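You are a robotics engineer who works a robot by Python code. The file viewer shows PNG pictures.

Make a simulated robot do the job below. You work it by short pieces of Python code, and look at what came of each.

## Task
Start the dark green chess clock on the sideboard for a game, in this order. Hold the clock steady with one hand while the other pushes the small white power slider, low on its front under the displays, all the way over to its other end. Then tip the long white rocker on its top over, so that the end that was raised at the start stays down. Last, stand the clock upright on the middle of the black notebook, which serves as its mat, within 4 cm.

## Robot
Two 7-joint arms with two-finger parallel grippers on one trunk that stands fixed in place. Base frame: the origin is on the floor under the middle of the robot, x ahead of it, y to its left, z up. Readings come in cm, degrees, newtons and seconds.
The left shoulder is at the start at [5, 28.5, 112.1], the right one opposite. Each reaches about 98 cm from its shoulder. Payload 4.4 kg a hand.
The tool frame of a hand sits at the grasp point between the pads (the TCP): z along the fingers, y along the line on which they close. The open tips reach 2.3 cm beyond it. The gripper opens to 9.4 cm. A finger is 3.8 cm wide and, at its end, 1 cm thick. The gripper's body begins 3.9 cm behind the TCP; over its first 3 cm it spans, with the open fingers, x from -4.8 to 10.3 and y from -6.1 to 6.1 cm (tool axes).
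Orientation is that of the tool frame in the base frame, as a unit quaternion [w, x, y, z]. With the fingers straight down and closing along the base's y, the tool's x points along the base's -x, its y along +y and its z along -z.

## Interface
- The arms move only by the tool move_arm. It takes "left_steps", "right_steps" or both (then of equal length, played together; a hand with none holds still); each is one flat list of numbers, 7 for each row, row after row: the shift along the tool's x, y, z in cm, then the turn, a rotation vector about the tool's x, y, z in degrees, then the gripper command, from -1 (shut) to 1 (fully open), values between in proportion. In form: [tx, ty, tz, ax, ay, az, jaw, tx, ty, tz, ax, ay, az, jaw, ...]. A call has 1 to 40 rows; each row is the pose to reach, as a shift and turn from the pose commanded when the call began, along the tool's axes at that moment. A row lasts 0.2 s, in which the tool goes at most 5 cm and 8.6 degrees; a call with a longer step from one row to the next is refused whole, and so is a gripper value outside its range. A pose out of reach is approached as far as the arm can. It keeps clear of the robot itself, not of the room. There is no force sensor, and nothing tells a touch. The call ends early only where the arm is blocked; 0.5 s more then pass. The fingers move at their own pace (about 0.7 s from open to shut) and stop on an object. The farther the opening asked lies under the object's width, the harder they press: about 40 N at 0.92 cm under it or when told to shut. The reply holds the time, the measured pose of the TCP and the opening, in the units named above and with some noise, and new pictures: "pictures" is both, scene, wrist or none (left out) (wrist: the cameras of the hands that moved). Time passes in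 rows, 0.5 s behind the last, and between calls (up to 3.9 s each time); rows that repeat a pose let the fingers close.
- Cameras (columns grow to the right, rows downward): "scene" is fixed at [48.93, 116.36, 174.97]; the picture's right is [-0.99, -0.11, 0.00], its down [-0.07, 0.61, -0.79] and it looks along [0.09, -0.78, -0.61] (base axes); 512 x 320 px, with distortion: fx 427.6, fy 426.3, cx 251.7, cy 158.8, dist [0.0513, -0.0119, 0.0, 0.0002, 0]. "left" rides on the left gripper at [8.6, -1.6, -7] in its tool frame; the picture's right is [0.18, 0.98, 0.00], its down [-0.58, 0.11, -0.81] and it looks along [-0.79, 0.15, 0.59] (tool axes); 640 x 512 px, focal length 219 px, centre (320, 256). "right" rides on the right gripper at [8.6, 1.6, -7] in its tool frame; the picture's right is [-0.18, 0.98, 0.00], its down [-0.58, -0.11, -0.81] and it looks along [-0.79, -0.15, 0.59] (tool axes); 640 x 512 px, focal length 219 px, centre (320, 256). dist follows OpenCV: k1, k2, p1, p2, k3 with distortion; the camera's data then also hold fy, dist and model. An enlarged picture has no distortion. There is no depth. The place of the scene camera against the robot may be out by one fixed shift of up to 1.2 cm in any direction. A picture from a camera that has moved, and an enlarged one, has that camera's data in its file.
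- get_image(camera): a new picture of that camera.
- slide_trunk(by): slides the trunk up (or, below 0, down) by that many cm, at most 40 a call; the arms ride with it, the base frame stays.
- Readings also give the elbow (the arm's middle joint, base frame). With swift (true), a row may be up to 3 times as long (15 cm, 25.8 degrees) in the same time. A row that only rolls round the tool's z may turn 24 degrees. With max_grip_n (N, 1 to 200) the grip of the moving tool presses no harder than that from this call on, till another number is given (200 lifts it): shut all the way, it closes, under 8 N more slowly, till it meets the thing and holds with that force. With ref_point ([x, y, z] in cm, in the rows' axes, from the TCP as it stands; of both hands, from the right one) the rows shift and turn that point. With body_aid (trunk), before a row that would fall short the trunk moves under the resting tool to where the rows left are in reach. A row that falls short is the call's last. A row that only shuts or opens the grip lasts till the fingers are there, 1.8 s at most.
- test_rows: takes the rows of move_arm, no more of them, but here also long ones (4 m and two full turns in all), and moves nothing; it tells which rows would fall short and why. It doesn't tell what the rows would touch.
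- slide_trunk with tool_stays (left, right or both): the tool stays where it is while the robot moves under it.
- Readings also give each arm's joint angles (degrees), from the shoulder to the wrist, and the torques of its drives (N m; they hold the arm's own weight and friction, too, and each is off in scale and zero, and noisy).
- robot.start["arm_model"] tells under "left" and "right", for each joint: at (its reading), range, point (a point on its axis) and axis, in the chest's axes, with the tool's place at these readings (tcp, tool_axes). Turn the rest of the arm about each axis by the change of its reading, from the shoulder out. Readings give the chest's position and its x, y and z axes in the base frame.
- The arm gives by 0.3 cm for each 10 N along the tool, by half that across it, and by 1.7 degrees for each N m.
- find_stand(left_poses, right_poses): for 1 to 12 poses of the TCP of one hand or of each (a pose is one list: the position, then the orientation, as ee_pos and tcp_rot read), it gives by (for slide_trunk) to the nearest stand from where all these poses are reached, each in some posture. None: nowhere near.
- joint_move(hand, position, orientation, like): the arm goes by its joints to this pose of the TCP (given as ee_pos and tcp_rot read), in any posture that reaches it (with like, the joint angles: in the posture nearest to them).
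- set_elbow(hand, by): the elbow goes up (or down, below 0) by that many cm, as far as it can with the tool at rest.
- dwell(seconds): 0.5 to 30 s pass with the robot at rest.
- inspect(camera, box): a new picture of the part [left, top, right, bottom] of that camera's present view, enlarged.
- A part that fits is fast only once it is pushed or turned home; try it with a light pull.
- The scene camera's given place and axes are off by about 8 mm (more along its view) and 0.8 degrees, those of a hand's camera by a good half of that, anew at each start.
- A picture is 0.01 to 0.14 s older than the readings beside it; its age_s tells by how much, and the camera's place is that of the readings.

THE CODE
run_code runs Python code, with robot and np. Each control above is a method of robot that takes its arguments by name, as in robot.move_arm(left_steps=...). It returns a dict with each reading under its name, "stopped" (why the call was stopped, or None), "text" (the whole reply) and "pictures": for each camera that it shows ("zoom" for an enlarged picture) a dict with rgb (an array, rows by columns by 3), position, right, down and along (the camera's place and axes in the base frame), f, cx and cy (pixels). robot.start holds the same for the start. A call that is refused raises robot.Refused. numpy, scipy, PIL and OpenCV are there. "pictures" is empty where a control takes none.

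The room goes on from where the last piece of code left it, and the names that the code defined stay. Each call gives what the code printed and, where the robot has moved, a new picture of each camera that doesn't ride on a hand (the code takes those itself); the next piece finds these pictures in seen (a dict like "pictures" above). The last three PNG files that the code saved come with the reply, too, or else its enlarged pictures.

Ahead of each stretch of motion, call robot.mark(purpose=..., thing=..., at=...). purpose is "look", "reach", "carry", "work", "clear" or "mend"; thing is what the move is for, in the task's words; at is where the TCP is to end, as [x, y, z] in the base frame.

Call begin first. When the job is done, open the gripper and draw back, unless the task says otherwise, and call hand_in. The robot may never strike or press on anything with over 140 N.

Request:
begin()

```text
The code runs in /workdir/runs/start0.
clock: 0.0
left_ee_pos: [47.92, 39.74, 123.03]
left_tcp_rot: [0.0, 0.0, 1.0, 0.001]
left_grip_width: 9.41
left_joint angles: [-13.9, 130.0, 30.7, 107.1, 130.3, -88.9, 32.7]
left_joint torques: [14.14, 12.3, 6.62, -7.34, -0.19, 0.03, -0.26]
left_elbow: [13.52, 60.03, 138.66]
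right_ee_pos: [50.04, -10.76, 116.81]
right_tcp_rot: [0.0, 0.0, 1.0, 0.001]
right_grip_width: 9.4
right_joint angles: [94.1, 27.2, -64.5, 105.7, -78.2, 115.2, -98.0]
right_joint torques: [26.37, -0.83, 12.78, -1.27, 0.36, -0.21, -0.07]
right_elbow: [43.1, -46.23, 115.74]
trunk travel left (down, up): [-20.0, 36.3]
chest position: [0.07, -0.02, 112.07]
chest axes: [[1.0, 0.0, 0.0], [0.0, 1.0, 0.0], [0.0, 0.0, 1.0]]
at 0 s; pictures: scene
```

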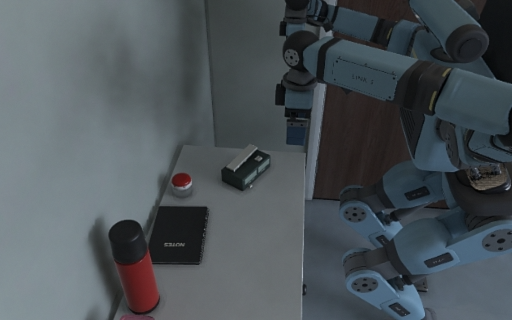

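```python
from PIL import Image
import json
print(robot.start.keys())
print(robot.start['text'])
print(robot.start['arm_model'])
r=robot.inspect(camera='scene',box=[205,130,290,200])
Image.fromarray(r['pictures']['zoom']['rgb']).save('z.png')
for k,v in r['pictures']['zoom'].items():
    if k!='rgb': print(k,v)
print(r['pictures']['zoom']['rgb'].shape)
for c in ['left','right']:
    r=robot.get_image(camera=c)
    p=r['pictures'][c]
    Image.fromarray(p['rgb']).save(c+'.png')
    print({k:v for k,v in p.items() if k!='rgb'})
```

```text
dict_keys(['stopped', 'text', 'clock', 'left_ee_pos', 'left_tcp_rot', 'left_grip_width', 'left_joint angles', 'left_joint torques', 'left_elbow', 'right_ee_pos', 'right_tcp_rot', 'right_grip_width', 'right_joint angles', 'right_joint torques', 'right_elbow', 'trunk travel left (down, up)', 'chest position', 'chest axes', 'pictures', 'arm_model'])
clock: 0.0
left_ee_pos: [47.92, 39.74, 123.03]
left_tcp_rot: [0.0, 0.0, 1.0, 0.001]
left_grip_width: 9.41
left_joint angles: [-13.9, 130.0, 30.7, 107.1, 130.3, -88.9, 32.7]
left_joint torques: [14.14, 12.3, 6.62, -7.34, -0.19, 0.03, -0.26]
left_elbow: [13.52, 60.03, 138.66]
right_ee_pos: [50.04, -10.76, 116.81]
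right_tcp_rot: [0.0, 0.0, 1.0, 0.001]
right_grip_width: 9.4
right_joint angles: [94.1, 27.2, -64.5, 105.7, -78.2, 115.2, -98.0]
right_joint torques: [26.37, -0.83, 12.78, -1.27, 0.36, -0.21, -0.07]
right_elbow: [43.1, -46.23, 115.74]
trunk travel left (down, up): [-20.0, 36.3]
chest position: [0.07, -0.02, 112.07]
chest axes: [[1.0, 0.0, 0.0], [0.0, 1.0, 0.0], [0.0, 0.0, 1.0]]
{'left': {'at': [-13.95, 130.04, 30.74, 107.06, 130.35, -88.94, 32.66], 'range': [[-66.0, 170.0], [-23.0, 147.0], [-147.0, 147.0], [2.0, 144.0], [-164.0, 164.0], [-115.0, 115.0], [-172.0, 172.0]], 'point': [[5.0, 20.94, 0.0], [5.0, 28.5, 0.0], [6.95, 38.15, 7.87], [13.37, 60.0, 26.57], [24.99, 54.37, 27.63], [47.89, 39.71, 27.14], [47.9, 39.71, 21.64]], 'axis': [[0.0, -1.0, 0.0], [0.9705, 0.0, -0.241], [-0.155, -0.7656, -0.6243], [0.3376, 0.5529, -0.7618], [-0.8421, 0.5391, 0.0181], [-0.5392, -0.8422, -0.0003], [-0.0005, 0.0, 1.0]], 'slides': [False, False, False, False, False, False, False], 'tcp': [47.9, 39.71, 10.94], 'tool_axes': [[-1.0, -0.0006, -0.0005], [-0.0006, 1.0, 0.0], [0.0005, 0.0, -1.0]]}, 'right': {'at': [94.11, 27.22, -64.46, 105.71, -78.15, 115.16, -98.02], 'range': [[-66.0, 170.0], [-23.0, 147.0], [-147.0, 147.0], [2.0, 144.0], [-164.0, 164.0], [-115.0, 115.0], [-172.0, 172.0]], 'point': [[5.0, -20.94, 0.0], [5.0, -28.5, 0.0], [16.18, -34.26, 0.8], [43.01, -46.11, 3.6], [46.55, -35.08, 9.41], [49.98, -10.7, 20.98], [49.98, -10.7, 15.48]], 'axis': [[0.0, -1.0, 0.0], [0.0717, 0.0, -0.9974], [0.887, -0.4574, 0.0637], [-0.2614, -0.3834, 0.8858], [0.1263, 0.8962, 0.4252], [-0.9902, 0.1395, 0.0], [0.0, 0.0, -1.0]], 'slides': [False, False, False, False, False, False, False], 'tcp': [49.98, -10.7, 4.78], 'tool_axes': [[-1.0, -0.0001, 0.0], [-0.0001, 1.0, 0.0], [0.0, 0.0, -1.0]]}}
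position [ 48.93 116.36 174.97]
right [-0.9937 -0.1122  0.    ]
down [-0.069   0.6106 -0.7889]
along [ 0.0885 -0.7839 -0.6145]
f 1950.2
cx 275.1
cy 131.7
age_s 0.034
(320, 512, 3)
{'position': array([ 39.26,  38.02, 130.23]), 'right': array([-0.1864,  0.9825,  0.0011]), 'down': array([0.5812, 0.1093, 0.8064]), 'along': array([ 0.7921,  0.1509, -0.5914]), 'f': 218.9, 'cx': 320.0, 'cy': 256.0, 'age_s': 0.05}
{'position': array([ 41.46,  -8.95, 123.93]), 'right': array([ 0.1833,  0.983 , -0.0017]), 'down': array([ 0.5817, -0.1072,  0.8064]), 'along': array([ 0.7925, -0.1489, -0.5914]), 'f': 218.9, 'cx': 320.0, 'cy': 256.0, 'age_s': 0.032}
at 0 s; pictures: z.png, left.png, right.png
```

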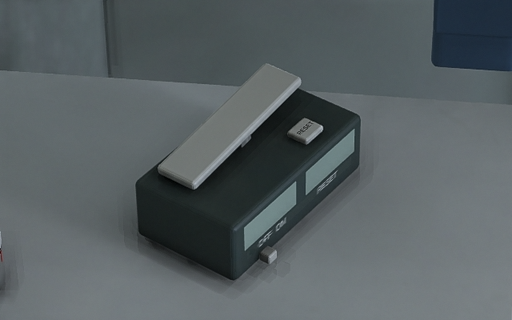

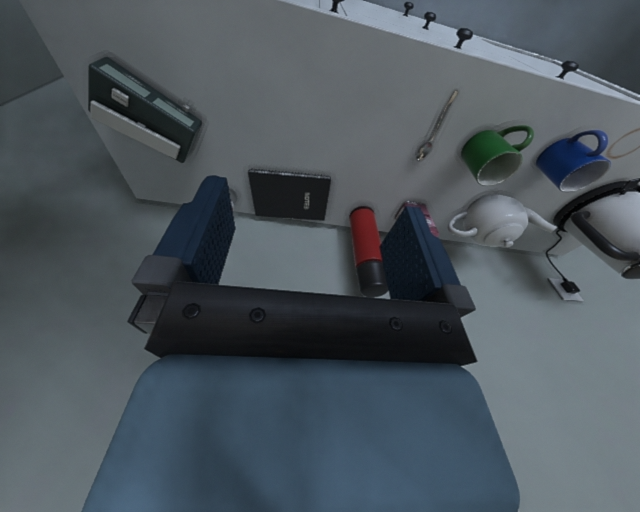

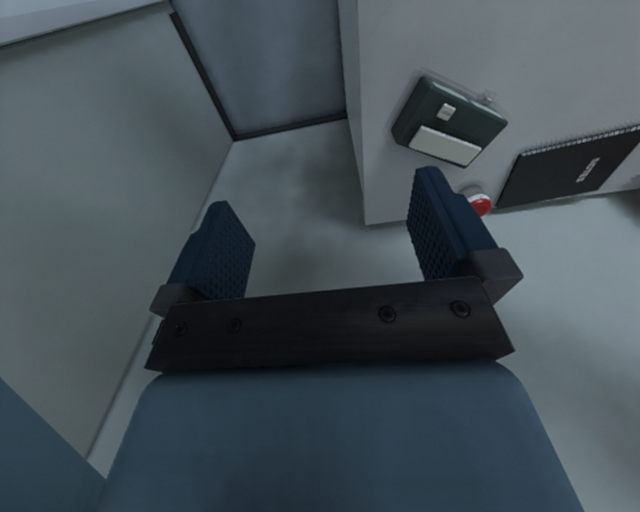

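```python
import pickle
P={}
def zoom(name,cam,box,scale=2):
    r=robot.inspect(camera=cam,box=box)
    p=r['pictures']['zoom']; P[name]=p
    im=Image.fromarray(p['rgb'])
    im=im.resize((im.width*scale,im.height*scale),Image.BICUBIC)
    im.save(name+'.png')
    print(name,p['rgb'].shape,{k:v for k,v in p.items() if k!='rgb'})
    return p
zoom('s1','scene',[210,137,282,197])
zoom('l1','left',[75,45,220,175])
zoom('r1','right',[385,65,520,180])
```

```text
s1 (320, 512, 3) {'position': array([ 48.93, 116.36, 174.97]), 'right': array([-0.9937, -0.1122,  0.    ]), 'down': array([-0.069 ,  0.6106, -0.7889]), 'along': array([ 0.0885, -0.7839, -0.6145]), 'f': 2275.6, 'cx': 286.3, 'cy': 116.2, 'age_s': 0.034}
l1 (512, 640, 3) {'position': array([ 39.26,  38.02, 130.23]), 'right': array([-0.1864,  0.9825,  0.0011]), 'down': array([0.5812, 0.1093, 0.8064]), 'along': array([ 0.7921,  0.1509, -0.5914]), 'f': 862.0, 'cx': 999.4, 'cy': 831.0, 'age_s': 0.05}
r1 (512, 640, 3) {'position': array([ 41.46,  -8.95, 123.93]), 'right': array([ 0.1833,  0.983 , -0.0017]), 'down': array([ 0.5817, -0.1072,  0.8064]), 'along': array([ 0.7925, -0.1489, -0.5914]), 'f': 974.5, 'cx': -269.9, 'cy': 850.4, 'age_s': 0.032}
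at 0 s; pictures: s1.png, l1.png, r1.png
```

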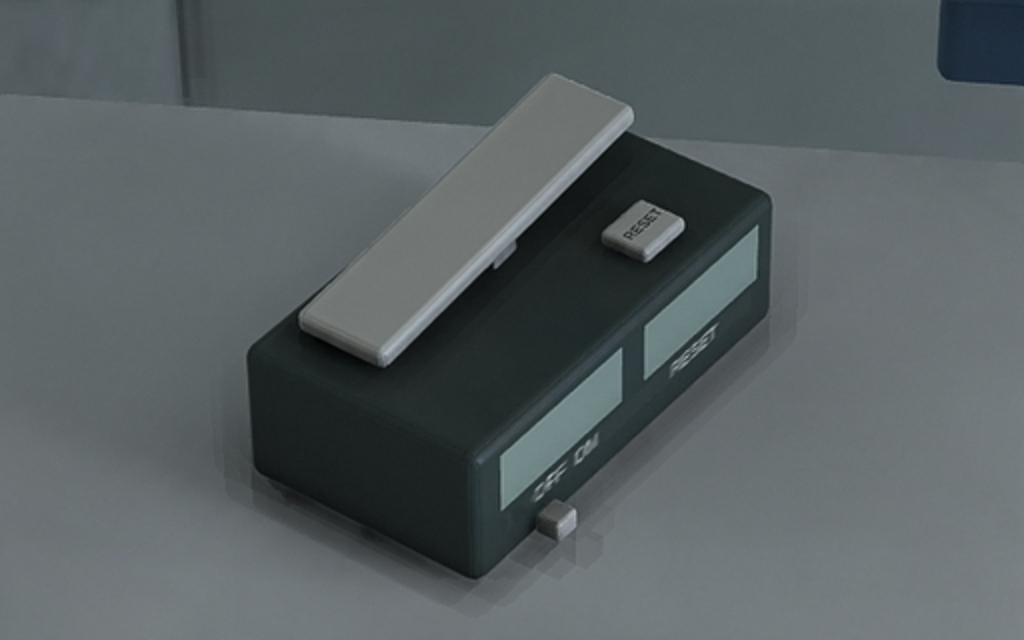

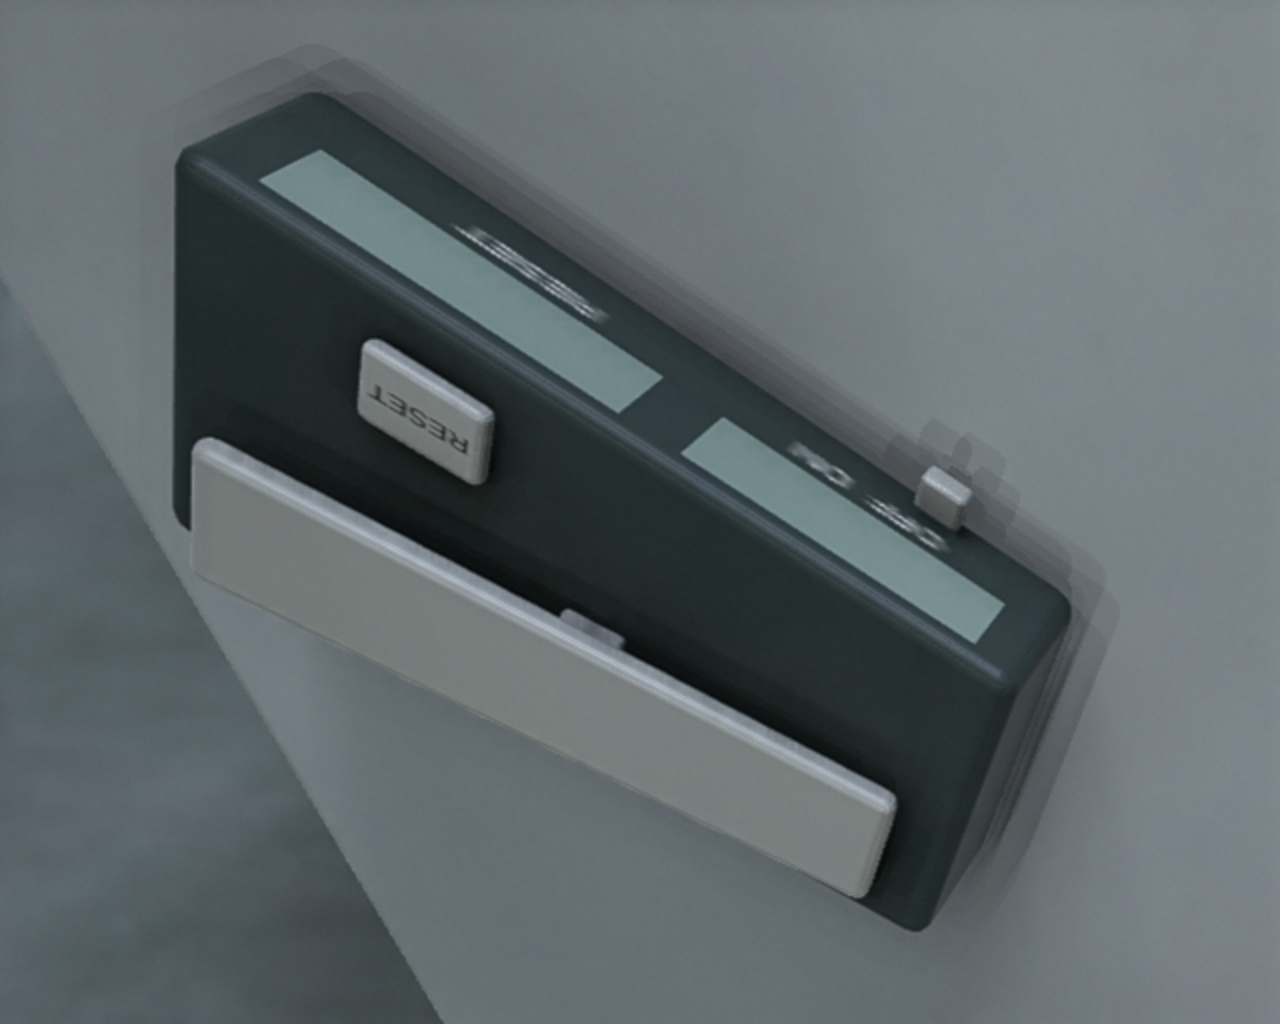

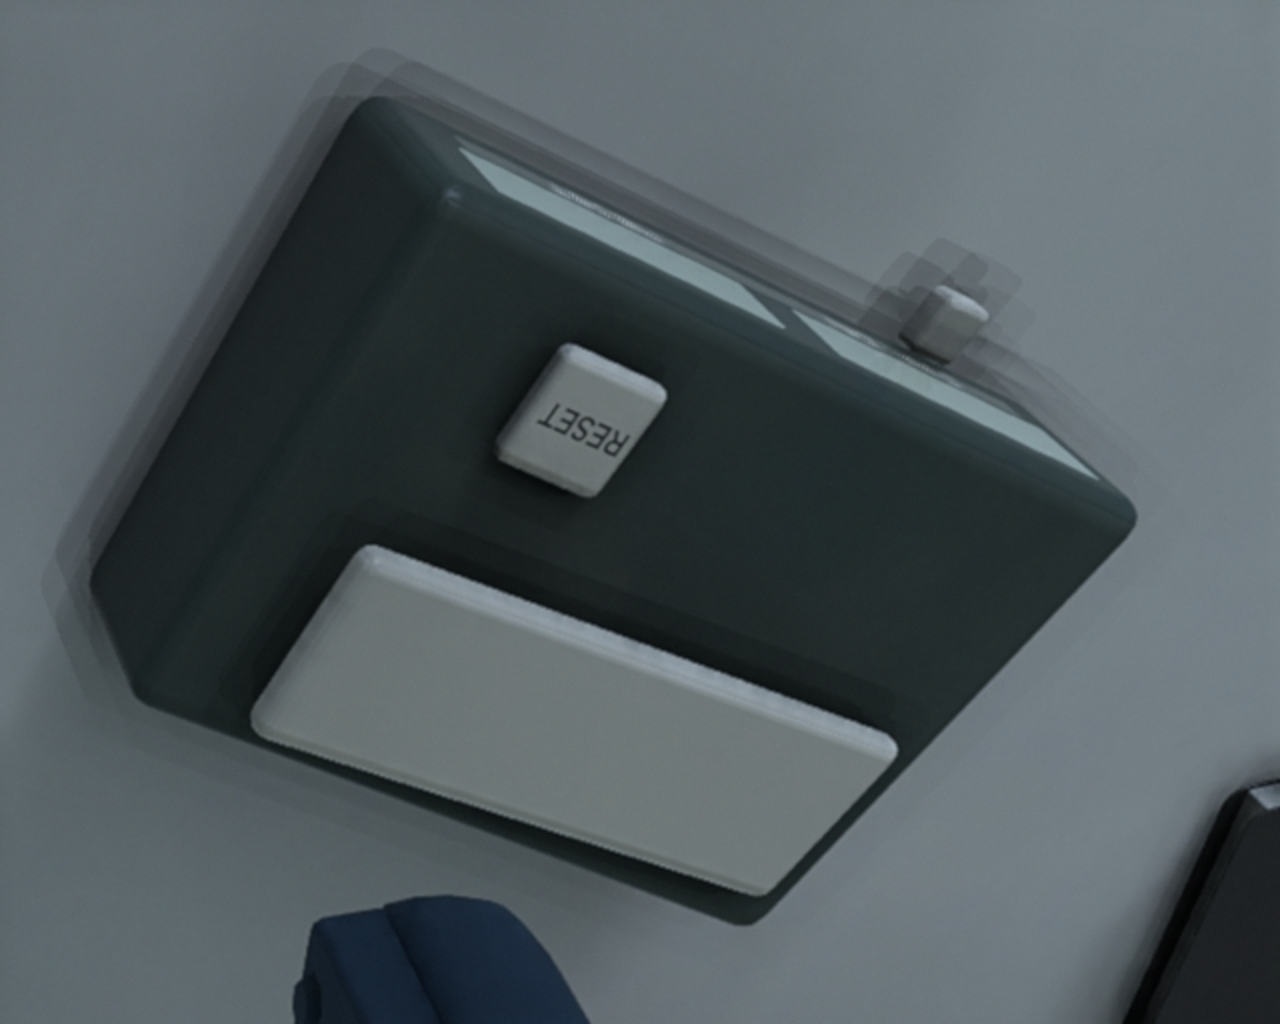

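```python
def ray(p,u,v,s=2):
    u=(u+0.5)/s-0.5; v=(v+0.5)/s-0.5
    d=p['along']+p['right']*(u-p['cx'])/p['f']+p['down']*(v-p['cy'])/p['f']
    return np.array(p['position'],float),d/np.linalg.norm(d)
def tri(obs):
    A=np.zeros((3,3));b=np.zeros(3);R=[]
    for n,(u,v) in obs.items():
        o,d=ray(P[n],u,v);M=np.eye(3)-np.outer(d,d);A+=M;b+=M@o;R.append((o,d))
    x=np.linalg.solve(A,b)
    return x,[round(float(np.linalg.norm(np.cross(x-o,d))),2) for o,d in R]
def proj(p,X,s=2):
    q=np.array(X,float)-p['position'];z=q@p['along']
    return np.array([(p['cx']+p['f']*(q@p['right'])/z+0.5)*s-0.5,(p['cy']+p['f']*(q@p['down'])/z+0.5)*s-0.5])
def onz(p,u,v,z,s=2):
    o,d=ray(p,u,v,s);return o+d*(z-o[2])/d[2]
F={
'A_ot':{'s1':(500,457),'l1':(976,643),'r1':(1099,479)},
'A_ob':{'s1':(501,510),'l1':(1005,605)},
'A_it':{'s1':(622,347),'l1':(681,453),'r1':(838,351)},
'A_ib':{'s1':(622,399),'l1':(723,417),'r1':(793,312)},
'B_it':{'s1':(644,327),'l1':(619,413),'r1':(785,328)},
'B_ib':{'s1':(645,380),'l1':(663,377),'r1':(741,287)},
'B_ot':{'s1':(758,225),'l1':(259,180),'r1':(498,191)},
'B_ob':{'s1':(757,279),'l1':(321,149),'r1':(459,148)},
'rock_hi_f':{'s1':(633,110),'l1':(200,447),'r1':(368,555)},
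'rock_hi_b':{'s1':(553,74),'l1':(194,572),'r1':(255,728)},
'rock_lo_f':{'s1':(383,352),'l1':(892,805),'r1':(895,752)},
'rock_lo_b':{'s1':(300,314),'l1':(862,895),'r1':(765,893)},
'slider':{'s1':(557,519),'l1':(944,497),'r1':(945,323)},
'reset':{'s1':(643,224),'l1':(422,418),'r1':(585,425)},
}
for k,o in F.items():
    x,e=tri(o)
    s=f'{k:10s} {np.round(x,2)} {e}'
    if 'r1' in o:
        x2,e2=tri({n:o[n] for n in ['l1','r1']}); s+=f'   LR {np.round(x2,2)} {e2}'
    print(s)
```

```text
A_ot       [61.95 16.74 86.93] [1.22, 1.05, 0.85]   LR [62.28 17.27 85.42] [0.37, 0.37]
A_ob       [61.55 18.42 87.19] [0.77, 0.77]
A_it       [58.94 11.45 87.  ] [1.26, 1.14, 0.82]   LR [59.25 11.89 85.39] [0.38, 0.38]
A_ib       [58.94 11.52 85.05] [1.22, 1.15, 0.75]   LR [59.28 11.94 83.37] [0.31, 0.31]
B_it       [58.39 10.45 87.02] [1.25, 1.15, 0.8]   LR [58.69 10.86 85.39] [0.36, 0.36]
B_ib       [58.37 10.51 85.04] [1.2, 1.14, 0.73]   LR [58.69 10.9  83.36] [0.3, 0.3]
B_ot       [55.4   5.25 87.17] [1.25, 1.2, 0.69]   LR [55.66  5.55 85.46] [0.3, 0.3]
B_ob       [55.39  5.29 85.09] [1.22, 1.2, 0.67]   LR [55.67  5.56 83.32] [0.29, 0.29]
rock_hi_f  [59.48  3.32 89.73] [1.37, 1.19, 0.78]   LR [59.84  3.6  88.08] [0.33, 0.33]
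rock_hi_b  [62.14  1.82 89.8 ] [1.39, 1.14, 0.79]   LR [62.53  2.06 88.2 ] [0.31, 0.31]
rock_lo_f  [65.69 14.25 88.36] [1.36, 1.09, 0.86]   LR [66.1  14.76 86.82] [0.32, 0.32]
rock_lo_b  [68.38 12.8  88.37] [1.4, 1.04, 0.88]   LR [68.78 13.26 86.89] [0.32, 0.32]
slider     [60.45 15.2  83.33] [1.2, 1.1, 0.82]   LR [60.78 15.69 81.66] [0.36, 0.36]
reset      [58.76  7.03 88.22] [1.32, 1.17, 0.79]   LR [59.07  7.39 86.58] [0.34, 0.34]
at 0 s; pictures: none, as the robot has not moved
```

```python
zoom('s2','scene',[115,165,275,275])
zoom('l2','left',[225,140,355,244])
zoom('r2','right',[455,95,640,243])
```

```text
s2 (320, 512, 3) {'position': array([ 48.93, 116.36, 174.97]), 'right': array([-0.9937, -0.1122,  0.    ]), 'down': array([-0.069 ,  0.6106, -0.7889]), 'along': array([ 0.0885, -0.7839, -0.6145]), 'f': 1244.1, 'cx': 419.9, 'cy': -18.0, 'age_s': 0.034}
l2 (512, 640, 3) {'position': array([ 39.26,  38.02, 130.23]), 'right': array([-0.1864,  0.9825,  0.0011]), 'down': array([0.5812, 0.1093, 0.8064]), 'along': array([ 0.7921,  0.1509, -0.5914]), 'f': 1077.5, 'cx': 467.7, 'cy': 571.1, 'age_s': 0.05}
r2 (512, 640, 3) {'position': array([ 41.46,  -8.95, 123.93]), 'right': array([ 0.1833,  0.983 , -0.0017]), 'down': array([ 0.5817, -0.1072,  0.8064]), 'along': array([ 0.7925, -0.1489, -0.5914]), 'f': 757.2, 'cx': -467.0, 'cy': 557.0, 'age_s': 0.032}
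at 0 s; pictures: s2.png, l2.png, r2.png
```

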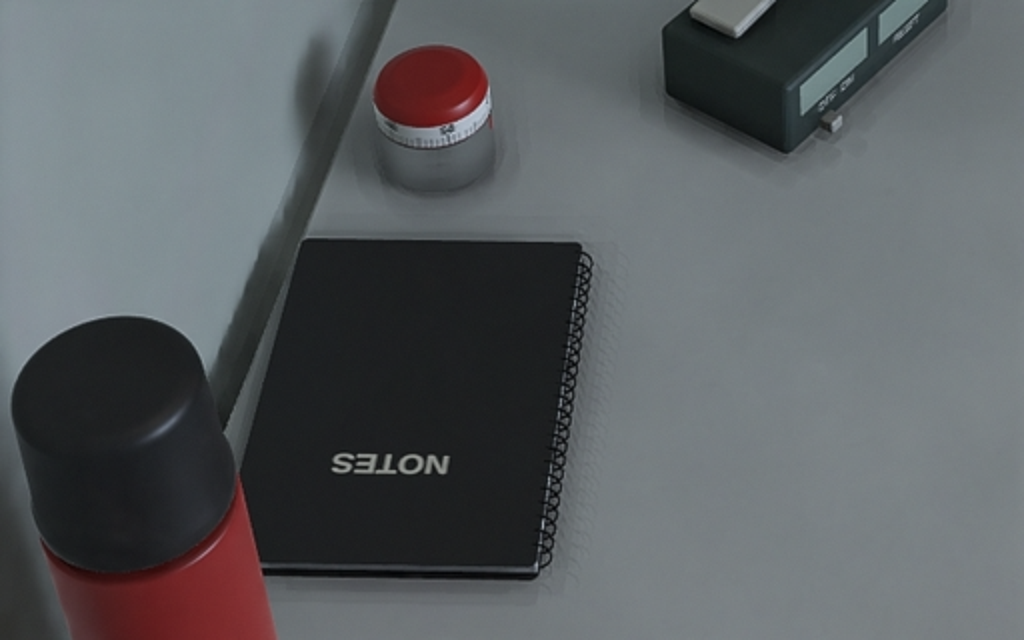

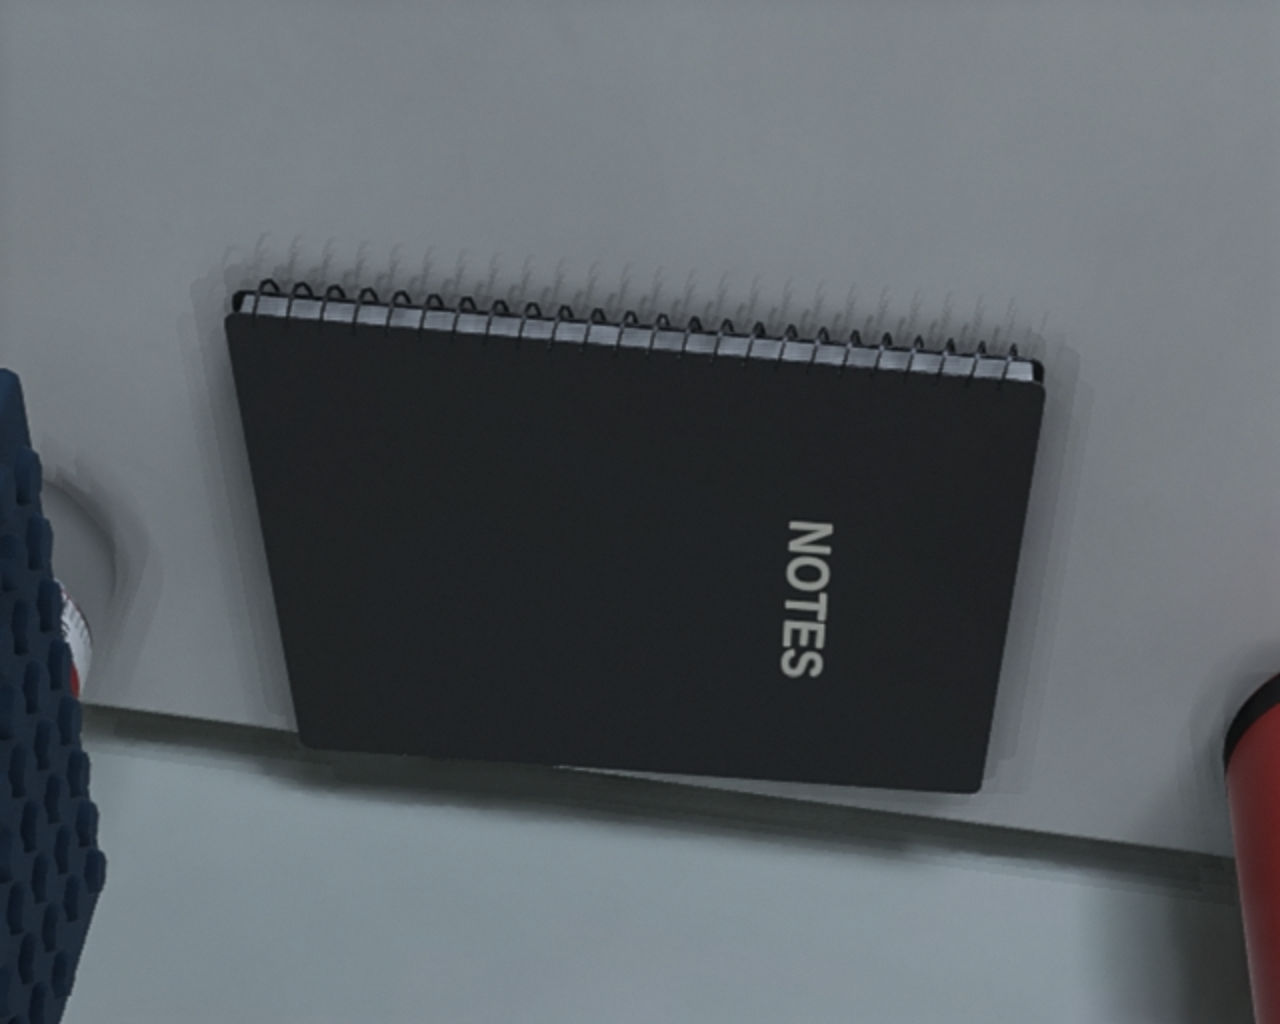

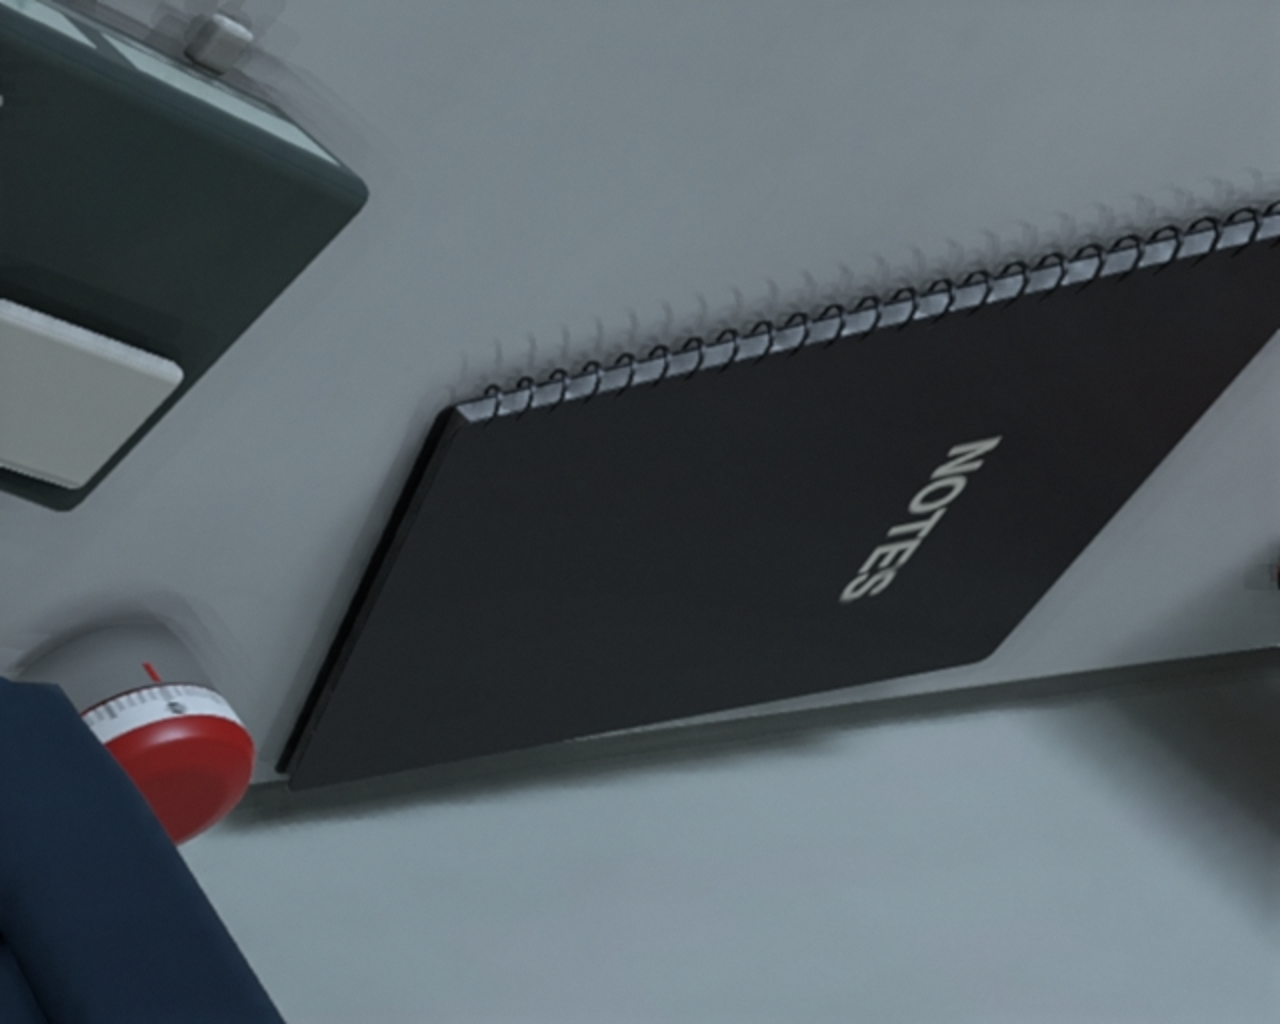

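```python
from scipy.optimize import least_squares
from scipy.spatial.transform import Rotation as Rot
F.update({
'nb_nr':{'s2':(582,243),'l2':(225,314),'r2':(463,423)},
'nb_fr':{'s2':(302,239),'l2':(301,748),'r2':(288,792)},
'nb_nl':{'s2':(538,566),'l2':(1046,383)},
'nb_fl':{'l2':(980,794),'r2':(986,660)},
'N_top':{'s2':(447,474),'l2':(833,523),'r2':(1001,435)},
'N_bot':{'s2':(449,455),'l2':(790,520),'r2':(958,444)},
})
CAM=lambda n:{'s':0,'l':1,'r':2}[n[0]]
def corr(p,c):
    # c: 3 shift (camera axes), 3 rot (deg, camera axes)
    M=np.c_[p['right'],p['down'],p['along']]
    U,_,Vt=np.linalg.svd(M);M=U@Vt
    M2=M@Rot.from_rotvec(np.radians(c[3:6])).as_matrix()
    q=dict(p);q['position']=np.array(p['position'])+M@c[:3];q['right'],q['down'],q['along']=M2.T
    return q
def bundle(F,extra=None,verbose=True,sig=1.5):
    keys=list(F)
    x0=np.r_[np.zeros(18),np.concatenate([tri(F[k])[0] for k in keys])]
    names=sorted({n for k in keys for n in F[k]})
    pri=np.r_[[.7,.7,.9,.5,.5,.5],[.3,.3,.3,.3,.3,.3]*2]
    def res(x):
        C=x[:18].reshape(3,6);X=dict(zip(keys,x[18:].reshape(-1,3)))
        Q={n:corr(P[n],C[CAM(n)]) for n in names}
        r=[x[:18]/pri]
        for k in keys:
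            for n,uv in F[k].items():
                s=sig*(3 if k.startswith(('rock','slider','reset')) else 1)*P[n].get('w',1)
                r.append((proj(Q[n],X[k])-uv)/s)
        if extra: r.append(extra(X))
        return np.concatenate(r)
    s=least_squares(res,x0,loss='soft_l1',f_scale=2)
    C=s.x[:18].reshape(3,6);X=dict(zip(keys,s.x[18:].reshape(-1,3)))
    cov=np.linalg.inv(s.jac.T@s.jac);sd=np.sqrt(np.diag(cov))
    if verbose:
        print(np.round(C,2),s.cost)
        for i,k in enumerate(keys):
            print(f'{k:10s}',np.round(X[k],2),np.round(sd[18+3*i:21+3*i],2),{n:np.round(proj(corr(P[n],C[CAM(n)]),X[k])-uv).astype(int).tolist() for n,uv in F[k].items()})
    return C,X
def extra(X):
    r=[]
    for g in [['A_ot','A_it','B_it','B_ot'],['A_ob','A_ib','B_ib','B_ob'],['nb_nr','nb_fr','nb_nl','nb_fl','N_top','N_bot']]:
        z=np.array([X[k][2] for k in g]);r+=list((z-z.mean())/0.04)
    return np.array(r)
C,X=bundle(F,extra)
```

```text
[[-0.04  0.94  0.41 -0.78 -0.08  0.14]
 [ 0.04 -0.18 -0.11  0.06  0.24 -0.05]
 [-0.02  0.34  0.03  0.04 -0.22  0.4 ]] 17.329149872860086
A_ot       [62.5  17.37 85.32] [0.29 0.25 0.38] {'s1': [0, 0], 'l1': [0, 0], 'r1': [0, 0]}
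A_ob       [62.49 17.37 83.23] [0.3  0.25 0.4 ] {'s1': [0, 0], 'l1': [0, 0]}
A_it       [59.44 12.   85.3 ] [0.28 0.25 0.38] {'s1': [1, 1], 'l1': [0, -2], 'r1': [1, 2]}
A_ib       [59.47 12.03 83.26] [0.29 0.25 0.4 ] {'s1': [-1, 1], 'l1': [0, 2], 'r1': [-1, -2]}
B_it       [58.87 10.97 85.3 ] [0.28 0.25 0.38] {'s1': [1, 0], 'l1': [0, -1], 'r1': [0, 2]}
B_ib       [58.88 11.   83.24] [0.28 0.25 0.4 ] {'s1': [-1, -1], 'l1': [0, 2], 'r1': [0, -2]}
B_ot       [55.83  5.64 85.32] [0.28 0.26 0.39] {'s1': [1, 0], 'l1': [1, 0], 'r1': [0, 0]}
B_ob       [55.83  5.66 83.2 ] [0.28 0.26 0.4 ] {'s1': [0, -1], 'l1': [0, 1], 'r1': [0, 0]}
rock_hi_f  [60.03  3.65 87.93] [0.29 0.27 0.39] {'s1': [-1, 1], 'l1': [0, -2], 'r1': [1, 1]}
rock_hi_b  [62.75  2.08 88.01] [0.3  0.27 0.39] {'s1': [-2, -1], 'l1': [0, -1], 'r1': [0, 0]}
rock_lo_f  [66.34 14.79 86.76] [0.31 0.26 0.39] {'s1': [-1, 2], 'l1': [-3, 3], 'r1': [0, -2]}
rock_lo_b  [69.05 13.29 86.78] [0.32 0.26 0.39] {'s1': [-1, 1], 'l1': [-2, 2], 'r1': [0, -2]}
slider     [60.99 15.8  81.57] [0.3  0.26 0.42] {'s1': [1, 1], 'l1': [0, 0], 'r1': [0, 0]}
reset      [59.27  7.47 86.46] [0.29 0.26 0.39] {'s1': [1, 1], 'l1': [0, -1], 'r1': [0, 1]}
nb_nr      [72.82 26.68 81.7 ] [0.34 0.27 0.41] {'s2': [0, 0], 'l2': [0, -1], 'r2': [0, 1]}
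nb_fr      [87.44 27.94 81.71] [0.41 0.29 0.42] {'s2': [0, -1], 'l2': [1, 0], 'r2': [-1, 0]}
nb_nl      [70.89 47.22 81.7 ] [0.34 0.32 0.41] {'s2': [-1, -1], 'l2': [0, 0]}
nb_fl      [85.55 48.54 81.68] [0.42 0.36 0.42] {'l2': [-1, 1], 'r2': [1, 0]}
N_top      [76.26 42.48 81.69] [0.36 0.31 0.42] {'s2': [-1, 0], 'l2': [-1, 0], 'r2': [1, 0]}
N_bot      [76.32 41.38 81.73] [0.36 0.31 0.41] {'s2': [2, 0], 'l2': [1, 0], 'r2': [-1, 0]}
at 0 s; pictures: none, as the robot has not moved
```

```python
import cv2
def frame(X):
    O=(X['A_ot']+X['B_ot']+X['A_ob']+X['B_ob'])/4;O[2]=0
    u=(X['B_ot']+X['B_ob']-X['A_ot']-X['A_ob']);u[2]=0;u/=np.linalg.norm(u)
    w=np.cross([0,0,1],u)
    return O,np.c_[u,w,[0,0,1]]
O,Rc=frame(X)
print(O,Rc, np.degrees(np.arctan2(Rc[1,1],Rc[0,1])))
for k in X:
    print(k,np.round(Rc.T@(X[k]-O),2))
def Q(n): return corr(P[n],C[CAM(n)])
# silhouette points of the body
sil={'s1':[(247,360),(250,420),(253,462),(300,493),(380,533),(460,572),(500,564),(620,456),(700,385),(762,327),(770,300),(772,210),(755,187),(700,162),(650,139),(275,326),(262,337)],
'l1':[(176,175),(175,300),(174,500),(200,142),(250,119),(295,97),(345,103),(500,208),(700,343),(900,478),(1050,583),(1062,640),(1000,780),(945,900),(890,918)],
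'r1':[(340,127),(250,287),(110,538),(97,606),(125,670),(165,712),(240,740),(700,912),(780,903),(950,725),(1125,540),(1110,482),(1040,420),(420,113),(600,203),(800,302)]}
def sdist(o,d,lo,hi,r):
    t=np.linspace(20,150,1301);pts=o+t[:,None]*d
    f=lambda pts:np.linalg.norm(np.maximum(np.abs(pts-(lo+hi)/2)-((hi-lo)/2-r),0),axis=-1)+np.minimum(np.max(np.abs(pts-(lo+hi)/2)-((hi-lo)/2-r),axis=-1),0)-r
    i=np.argmin(f(pts));t=np.linspace(t[i]-.1,t[i]+.1,41)
    return f(o+t[:,None]*d).min()
def resb(x):
    out=[]
    for n in sil:
        q=Q(n)
        for uv in sil[n]:
            o,d=ray(q,*uv);out.append(sdist(Rc.T@(o-O),Rc.T@d,x[:3],x[3:6],x[6]))
    return np.array(out)
s=least_squares(resb,[-7.7,0,80.8,7.7,7.5,86,0.4],loss='soft_l1',f_scale=0.05,diff_step=1e-4)
print(np.round(s.x,2),np.round(s.fun,2))
```

```text
[59.164276   11.50943311  0.        ] [[-0.49402736  0.86944636  0.        ]
 [-0.86944636 -0.49402736  0.        ]
 [ 0.          0.          1.        ]] -29.605633669268332
A_ot [-6.74  0.   85.32]
A_ob [-6.74 -0.   83.23]
A_it [-5.60e-01 -1.00e-02  8.53e+01]
A_ib [-6.100e-01  1.000e-02  8.326e+01]
B_it [6.10e-01 1.00e-02 8.53e+01]
B_ib [5.900e-01 1.000e-02 8.324e+01]
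B_ot [6.750e+00 1.000e-02 8.532e+01]
B_ob [ 6.74e+00 -1.00e-02  8.32e+01]
rock_hi_f [ 6.4   4.64 87.93]
rock_hi_b [ 6.43  7.78 88.01]
rock_lo_f [-6.4   4.61 86.76]
rock_lo_b [-6.43  7.72 86.78]
slider [-4.63 -0.54 81.57]
reset [ 3.46  2.08 86.46]
nb_nr [-19.94   4.38  81.7 ]
nb_fr [-28.26  16.47  81.71]
nb_nl [-36.84  -7.44  81.7 ]
nb_fl [-45.23   4.64  81.68]
N_top [-35.38  -0.44  81.69]
N_bot [-34.44   0.16  81.73]
[-7.74  0.13 80.91  7.78  8.82 85.84 -0.2 ] [-0.03 -0.01 -0.02 -0.03 -0.03 -0.06 -0.01  0.04  0.09  0.08 -0.02 -0.04
 -0.03 -0.01  0.01 -0.04 -0.05  0.    0.01  0.01 -0.03 -0.03 -0.02 -0.02
 -0.02 -0.01  0.01 -0.04  0.09 -0.05  0.08 -0.07  0.06  0.06  0.04  0.01
 -0.01  0.03  0.03  0.03  0.03  0.02  0.01  0.03  0.05  0.03  0.   -0.02]
at 0 s; pictures: none, as the robot has not moved
```

```python
for r0 in [0.3,0.4,0.5,0.6]:
    s=least_squares(lambda x:resb(np.r_[x,r0]),[-7.9,0,80.8,7.9,8.8,86],loss='soft_l1',f_scale=0.05,diff_step=1e-4)
    print(r0,np.round(s.x,2),s.cost,np.round(np.abs(s.fun).max(),2))
def W(p): return O+Rc@np.array(p,float)
def boxedges(lo,hi):
    import itertools
    c=[np.array([ (lo,hi)[b[i]][i] for i in range(3)]) for b in itertools.product([0,1],repeat=3)]
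    return [(c[i],c[j]) for i in range(8) for j in range(i) if np.sum(c[i]!=c[j])==1]
def overlay(n,boxes,out,pts=[]):
    im=np.array(Image.open(n+'.png'));q=Q(n)
    for lo,hi in boxes:
        for a,b in boxedges(lo,hi):
            cv2.line(im,tuple(np.round(proj(q,W(a))*16).astype(int)),tuple(np.round(proj(q,W(b))*16).astype(int)),(255,255,0),1,cv2.LINE_AA,4)
    for p in pts:
        cv2.circle(im,tuple(np.round(proj(q,p)).astype(int)),4,(255,0,0),1)
    Image.fromarray(im).save(out)
BX=[([-7.9,0,80.75],[7.9,8.9,86.0]),([-5.05,-0.9,81.2],[-4.2,0,82.0]),([2.3,1.0,86],[4.6,3.2,86.6])]
for n in ['s1','l1','r1']: overlay(n,BX,'o_'+n+'.png')
```

```text
0.3 [-7.810e+00  8.000e-02  8.080e+01  7.870e+00  8.880e+00  8.591e+01] 0.03595107727772619 0.13
0.4 [-7.830e+00  6.000e-02  8.077e+01  7.900e+00  8.910e+00  8.594e+01] 0.03539532392470501 0.14
0.5 [-7.850e+00  4.000e-02  8.073e+01  7.930e+00  8.940e+00  8.596e+01] 0.0361278491294076 0.14
0.6 [-7.870e+00  2.000e-02  8.070e+01  7.960e+00  8.970e+00  8.599e+01] 0.03843622453740083 0.15
at 0 s; pictures: o_s1.png, o_l1.png, o_r1.png
```

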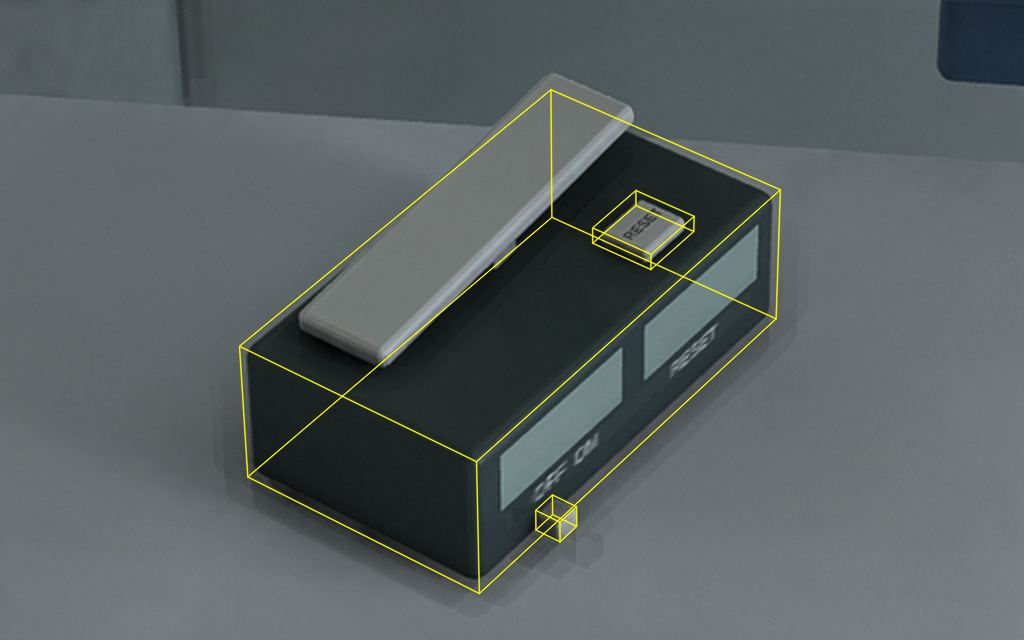

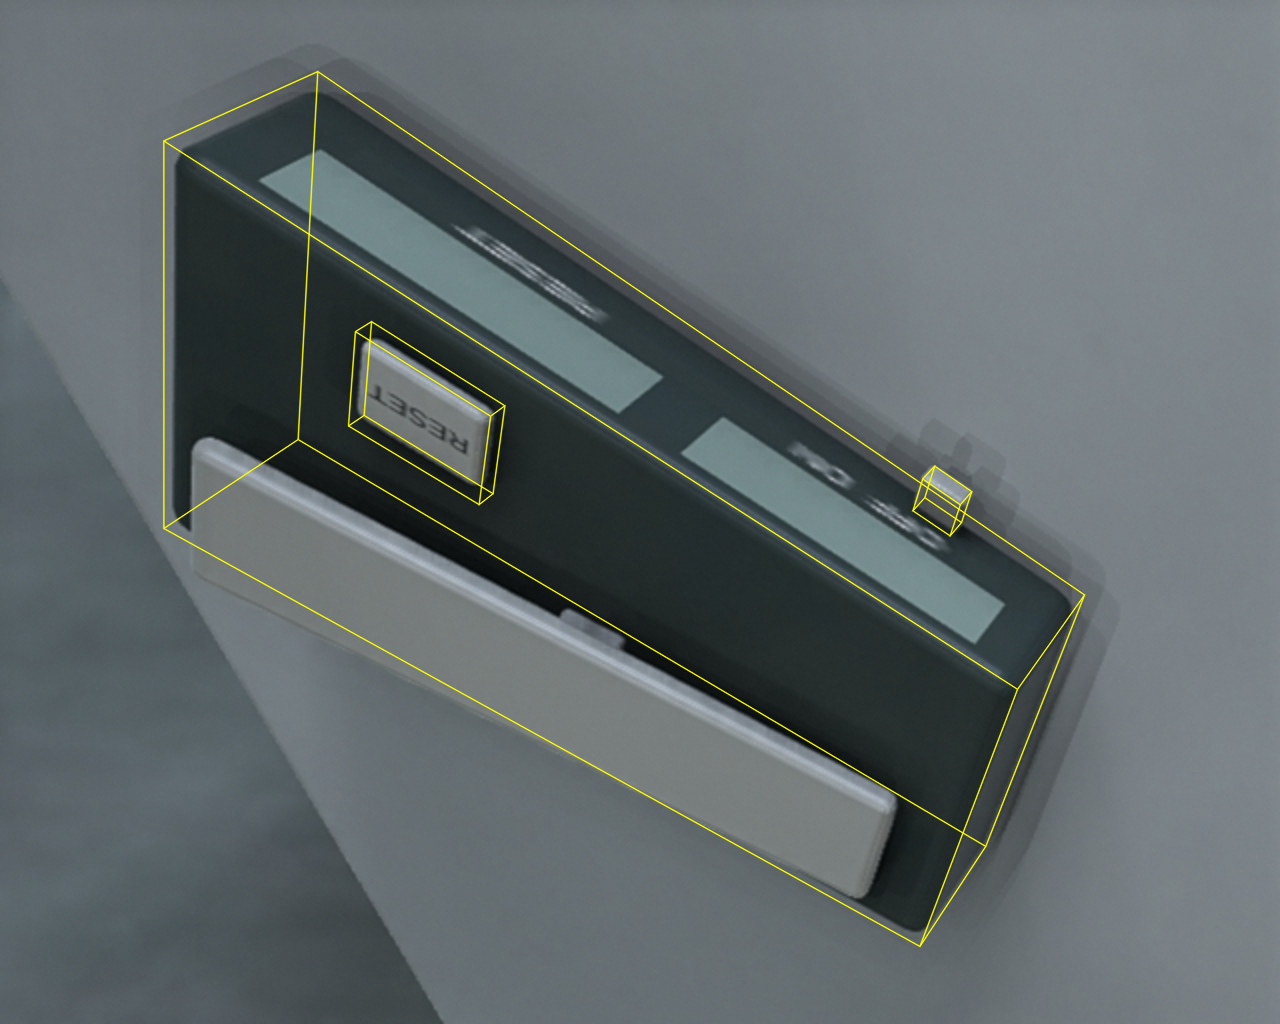

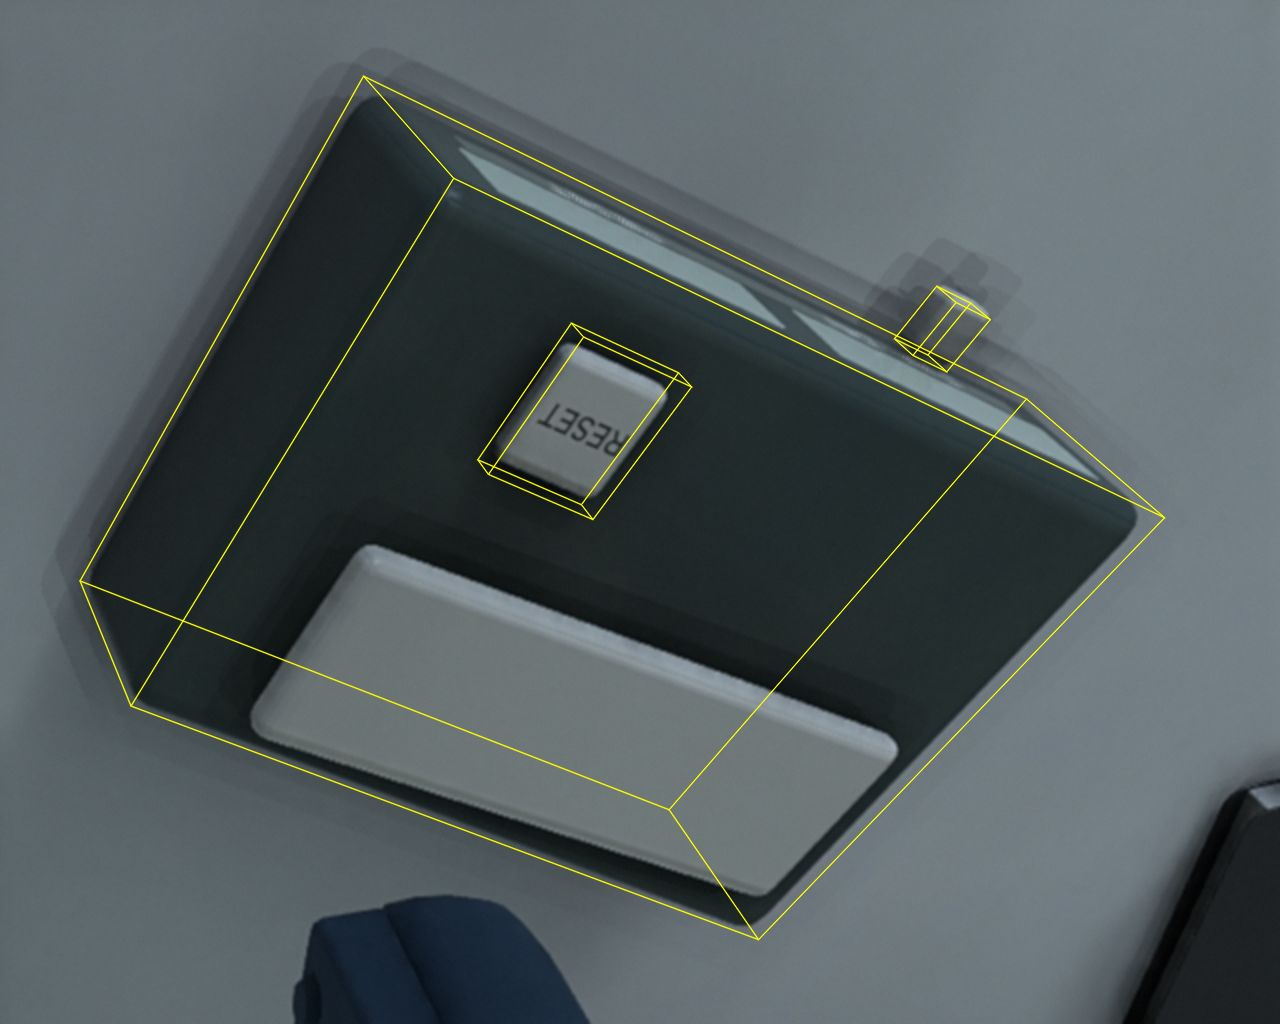

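```python
zoom('s3','scene',[240,70,360,150])
zoom('l3','left',[120,160,280,340])
zoom('l4','left',[350,170,500,340])
```

```text
s3 (320, 512, 3) {'position': array([ 48.93, 116.36, 174.97]), 'right': array([-0.9937, -0.1122,  0.    ]), 'down': array([-0.069 ,  0.6106, -0.7889]), 'along': array([ 0.0885, -0.7839, -0.6145]), 'f': 1709.6, 'cx': 63.6, 'cy': 355.2, 'age_s': 0.034}
l3 (512, 640, 3) {'position': array([ 39.26,  38.02, 130.23]), 'right': array([-0.1864,  0.9825,  0.0011]), 'down': array([0.5812, 0.1093, 0.8064]), 'along': array([ 0.7921,  0.1509, -0.5914]), 'f': 622.6, 'cx': 661.3, 'cy': 273.1, 'age_s': 0.05}
l4 (512, 640, 3) {'position': array([ 39.26,  38.02, 130.23]), 'right': array([-0.1864,  0.9825,  0.0011]), 'down': array([0.5812, 0.1093, 0.8064]), 'along': array([ 0.7921,  0.1509, -0.5914]), 'f': 659.2, 'cx': 3.8, 'cy': 259.0, 'age_s': 0.05}
at 0 s; pictures: s3.png, l3.png, l4.png
```

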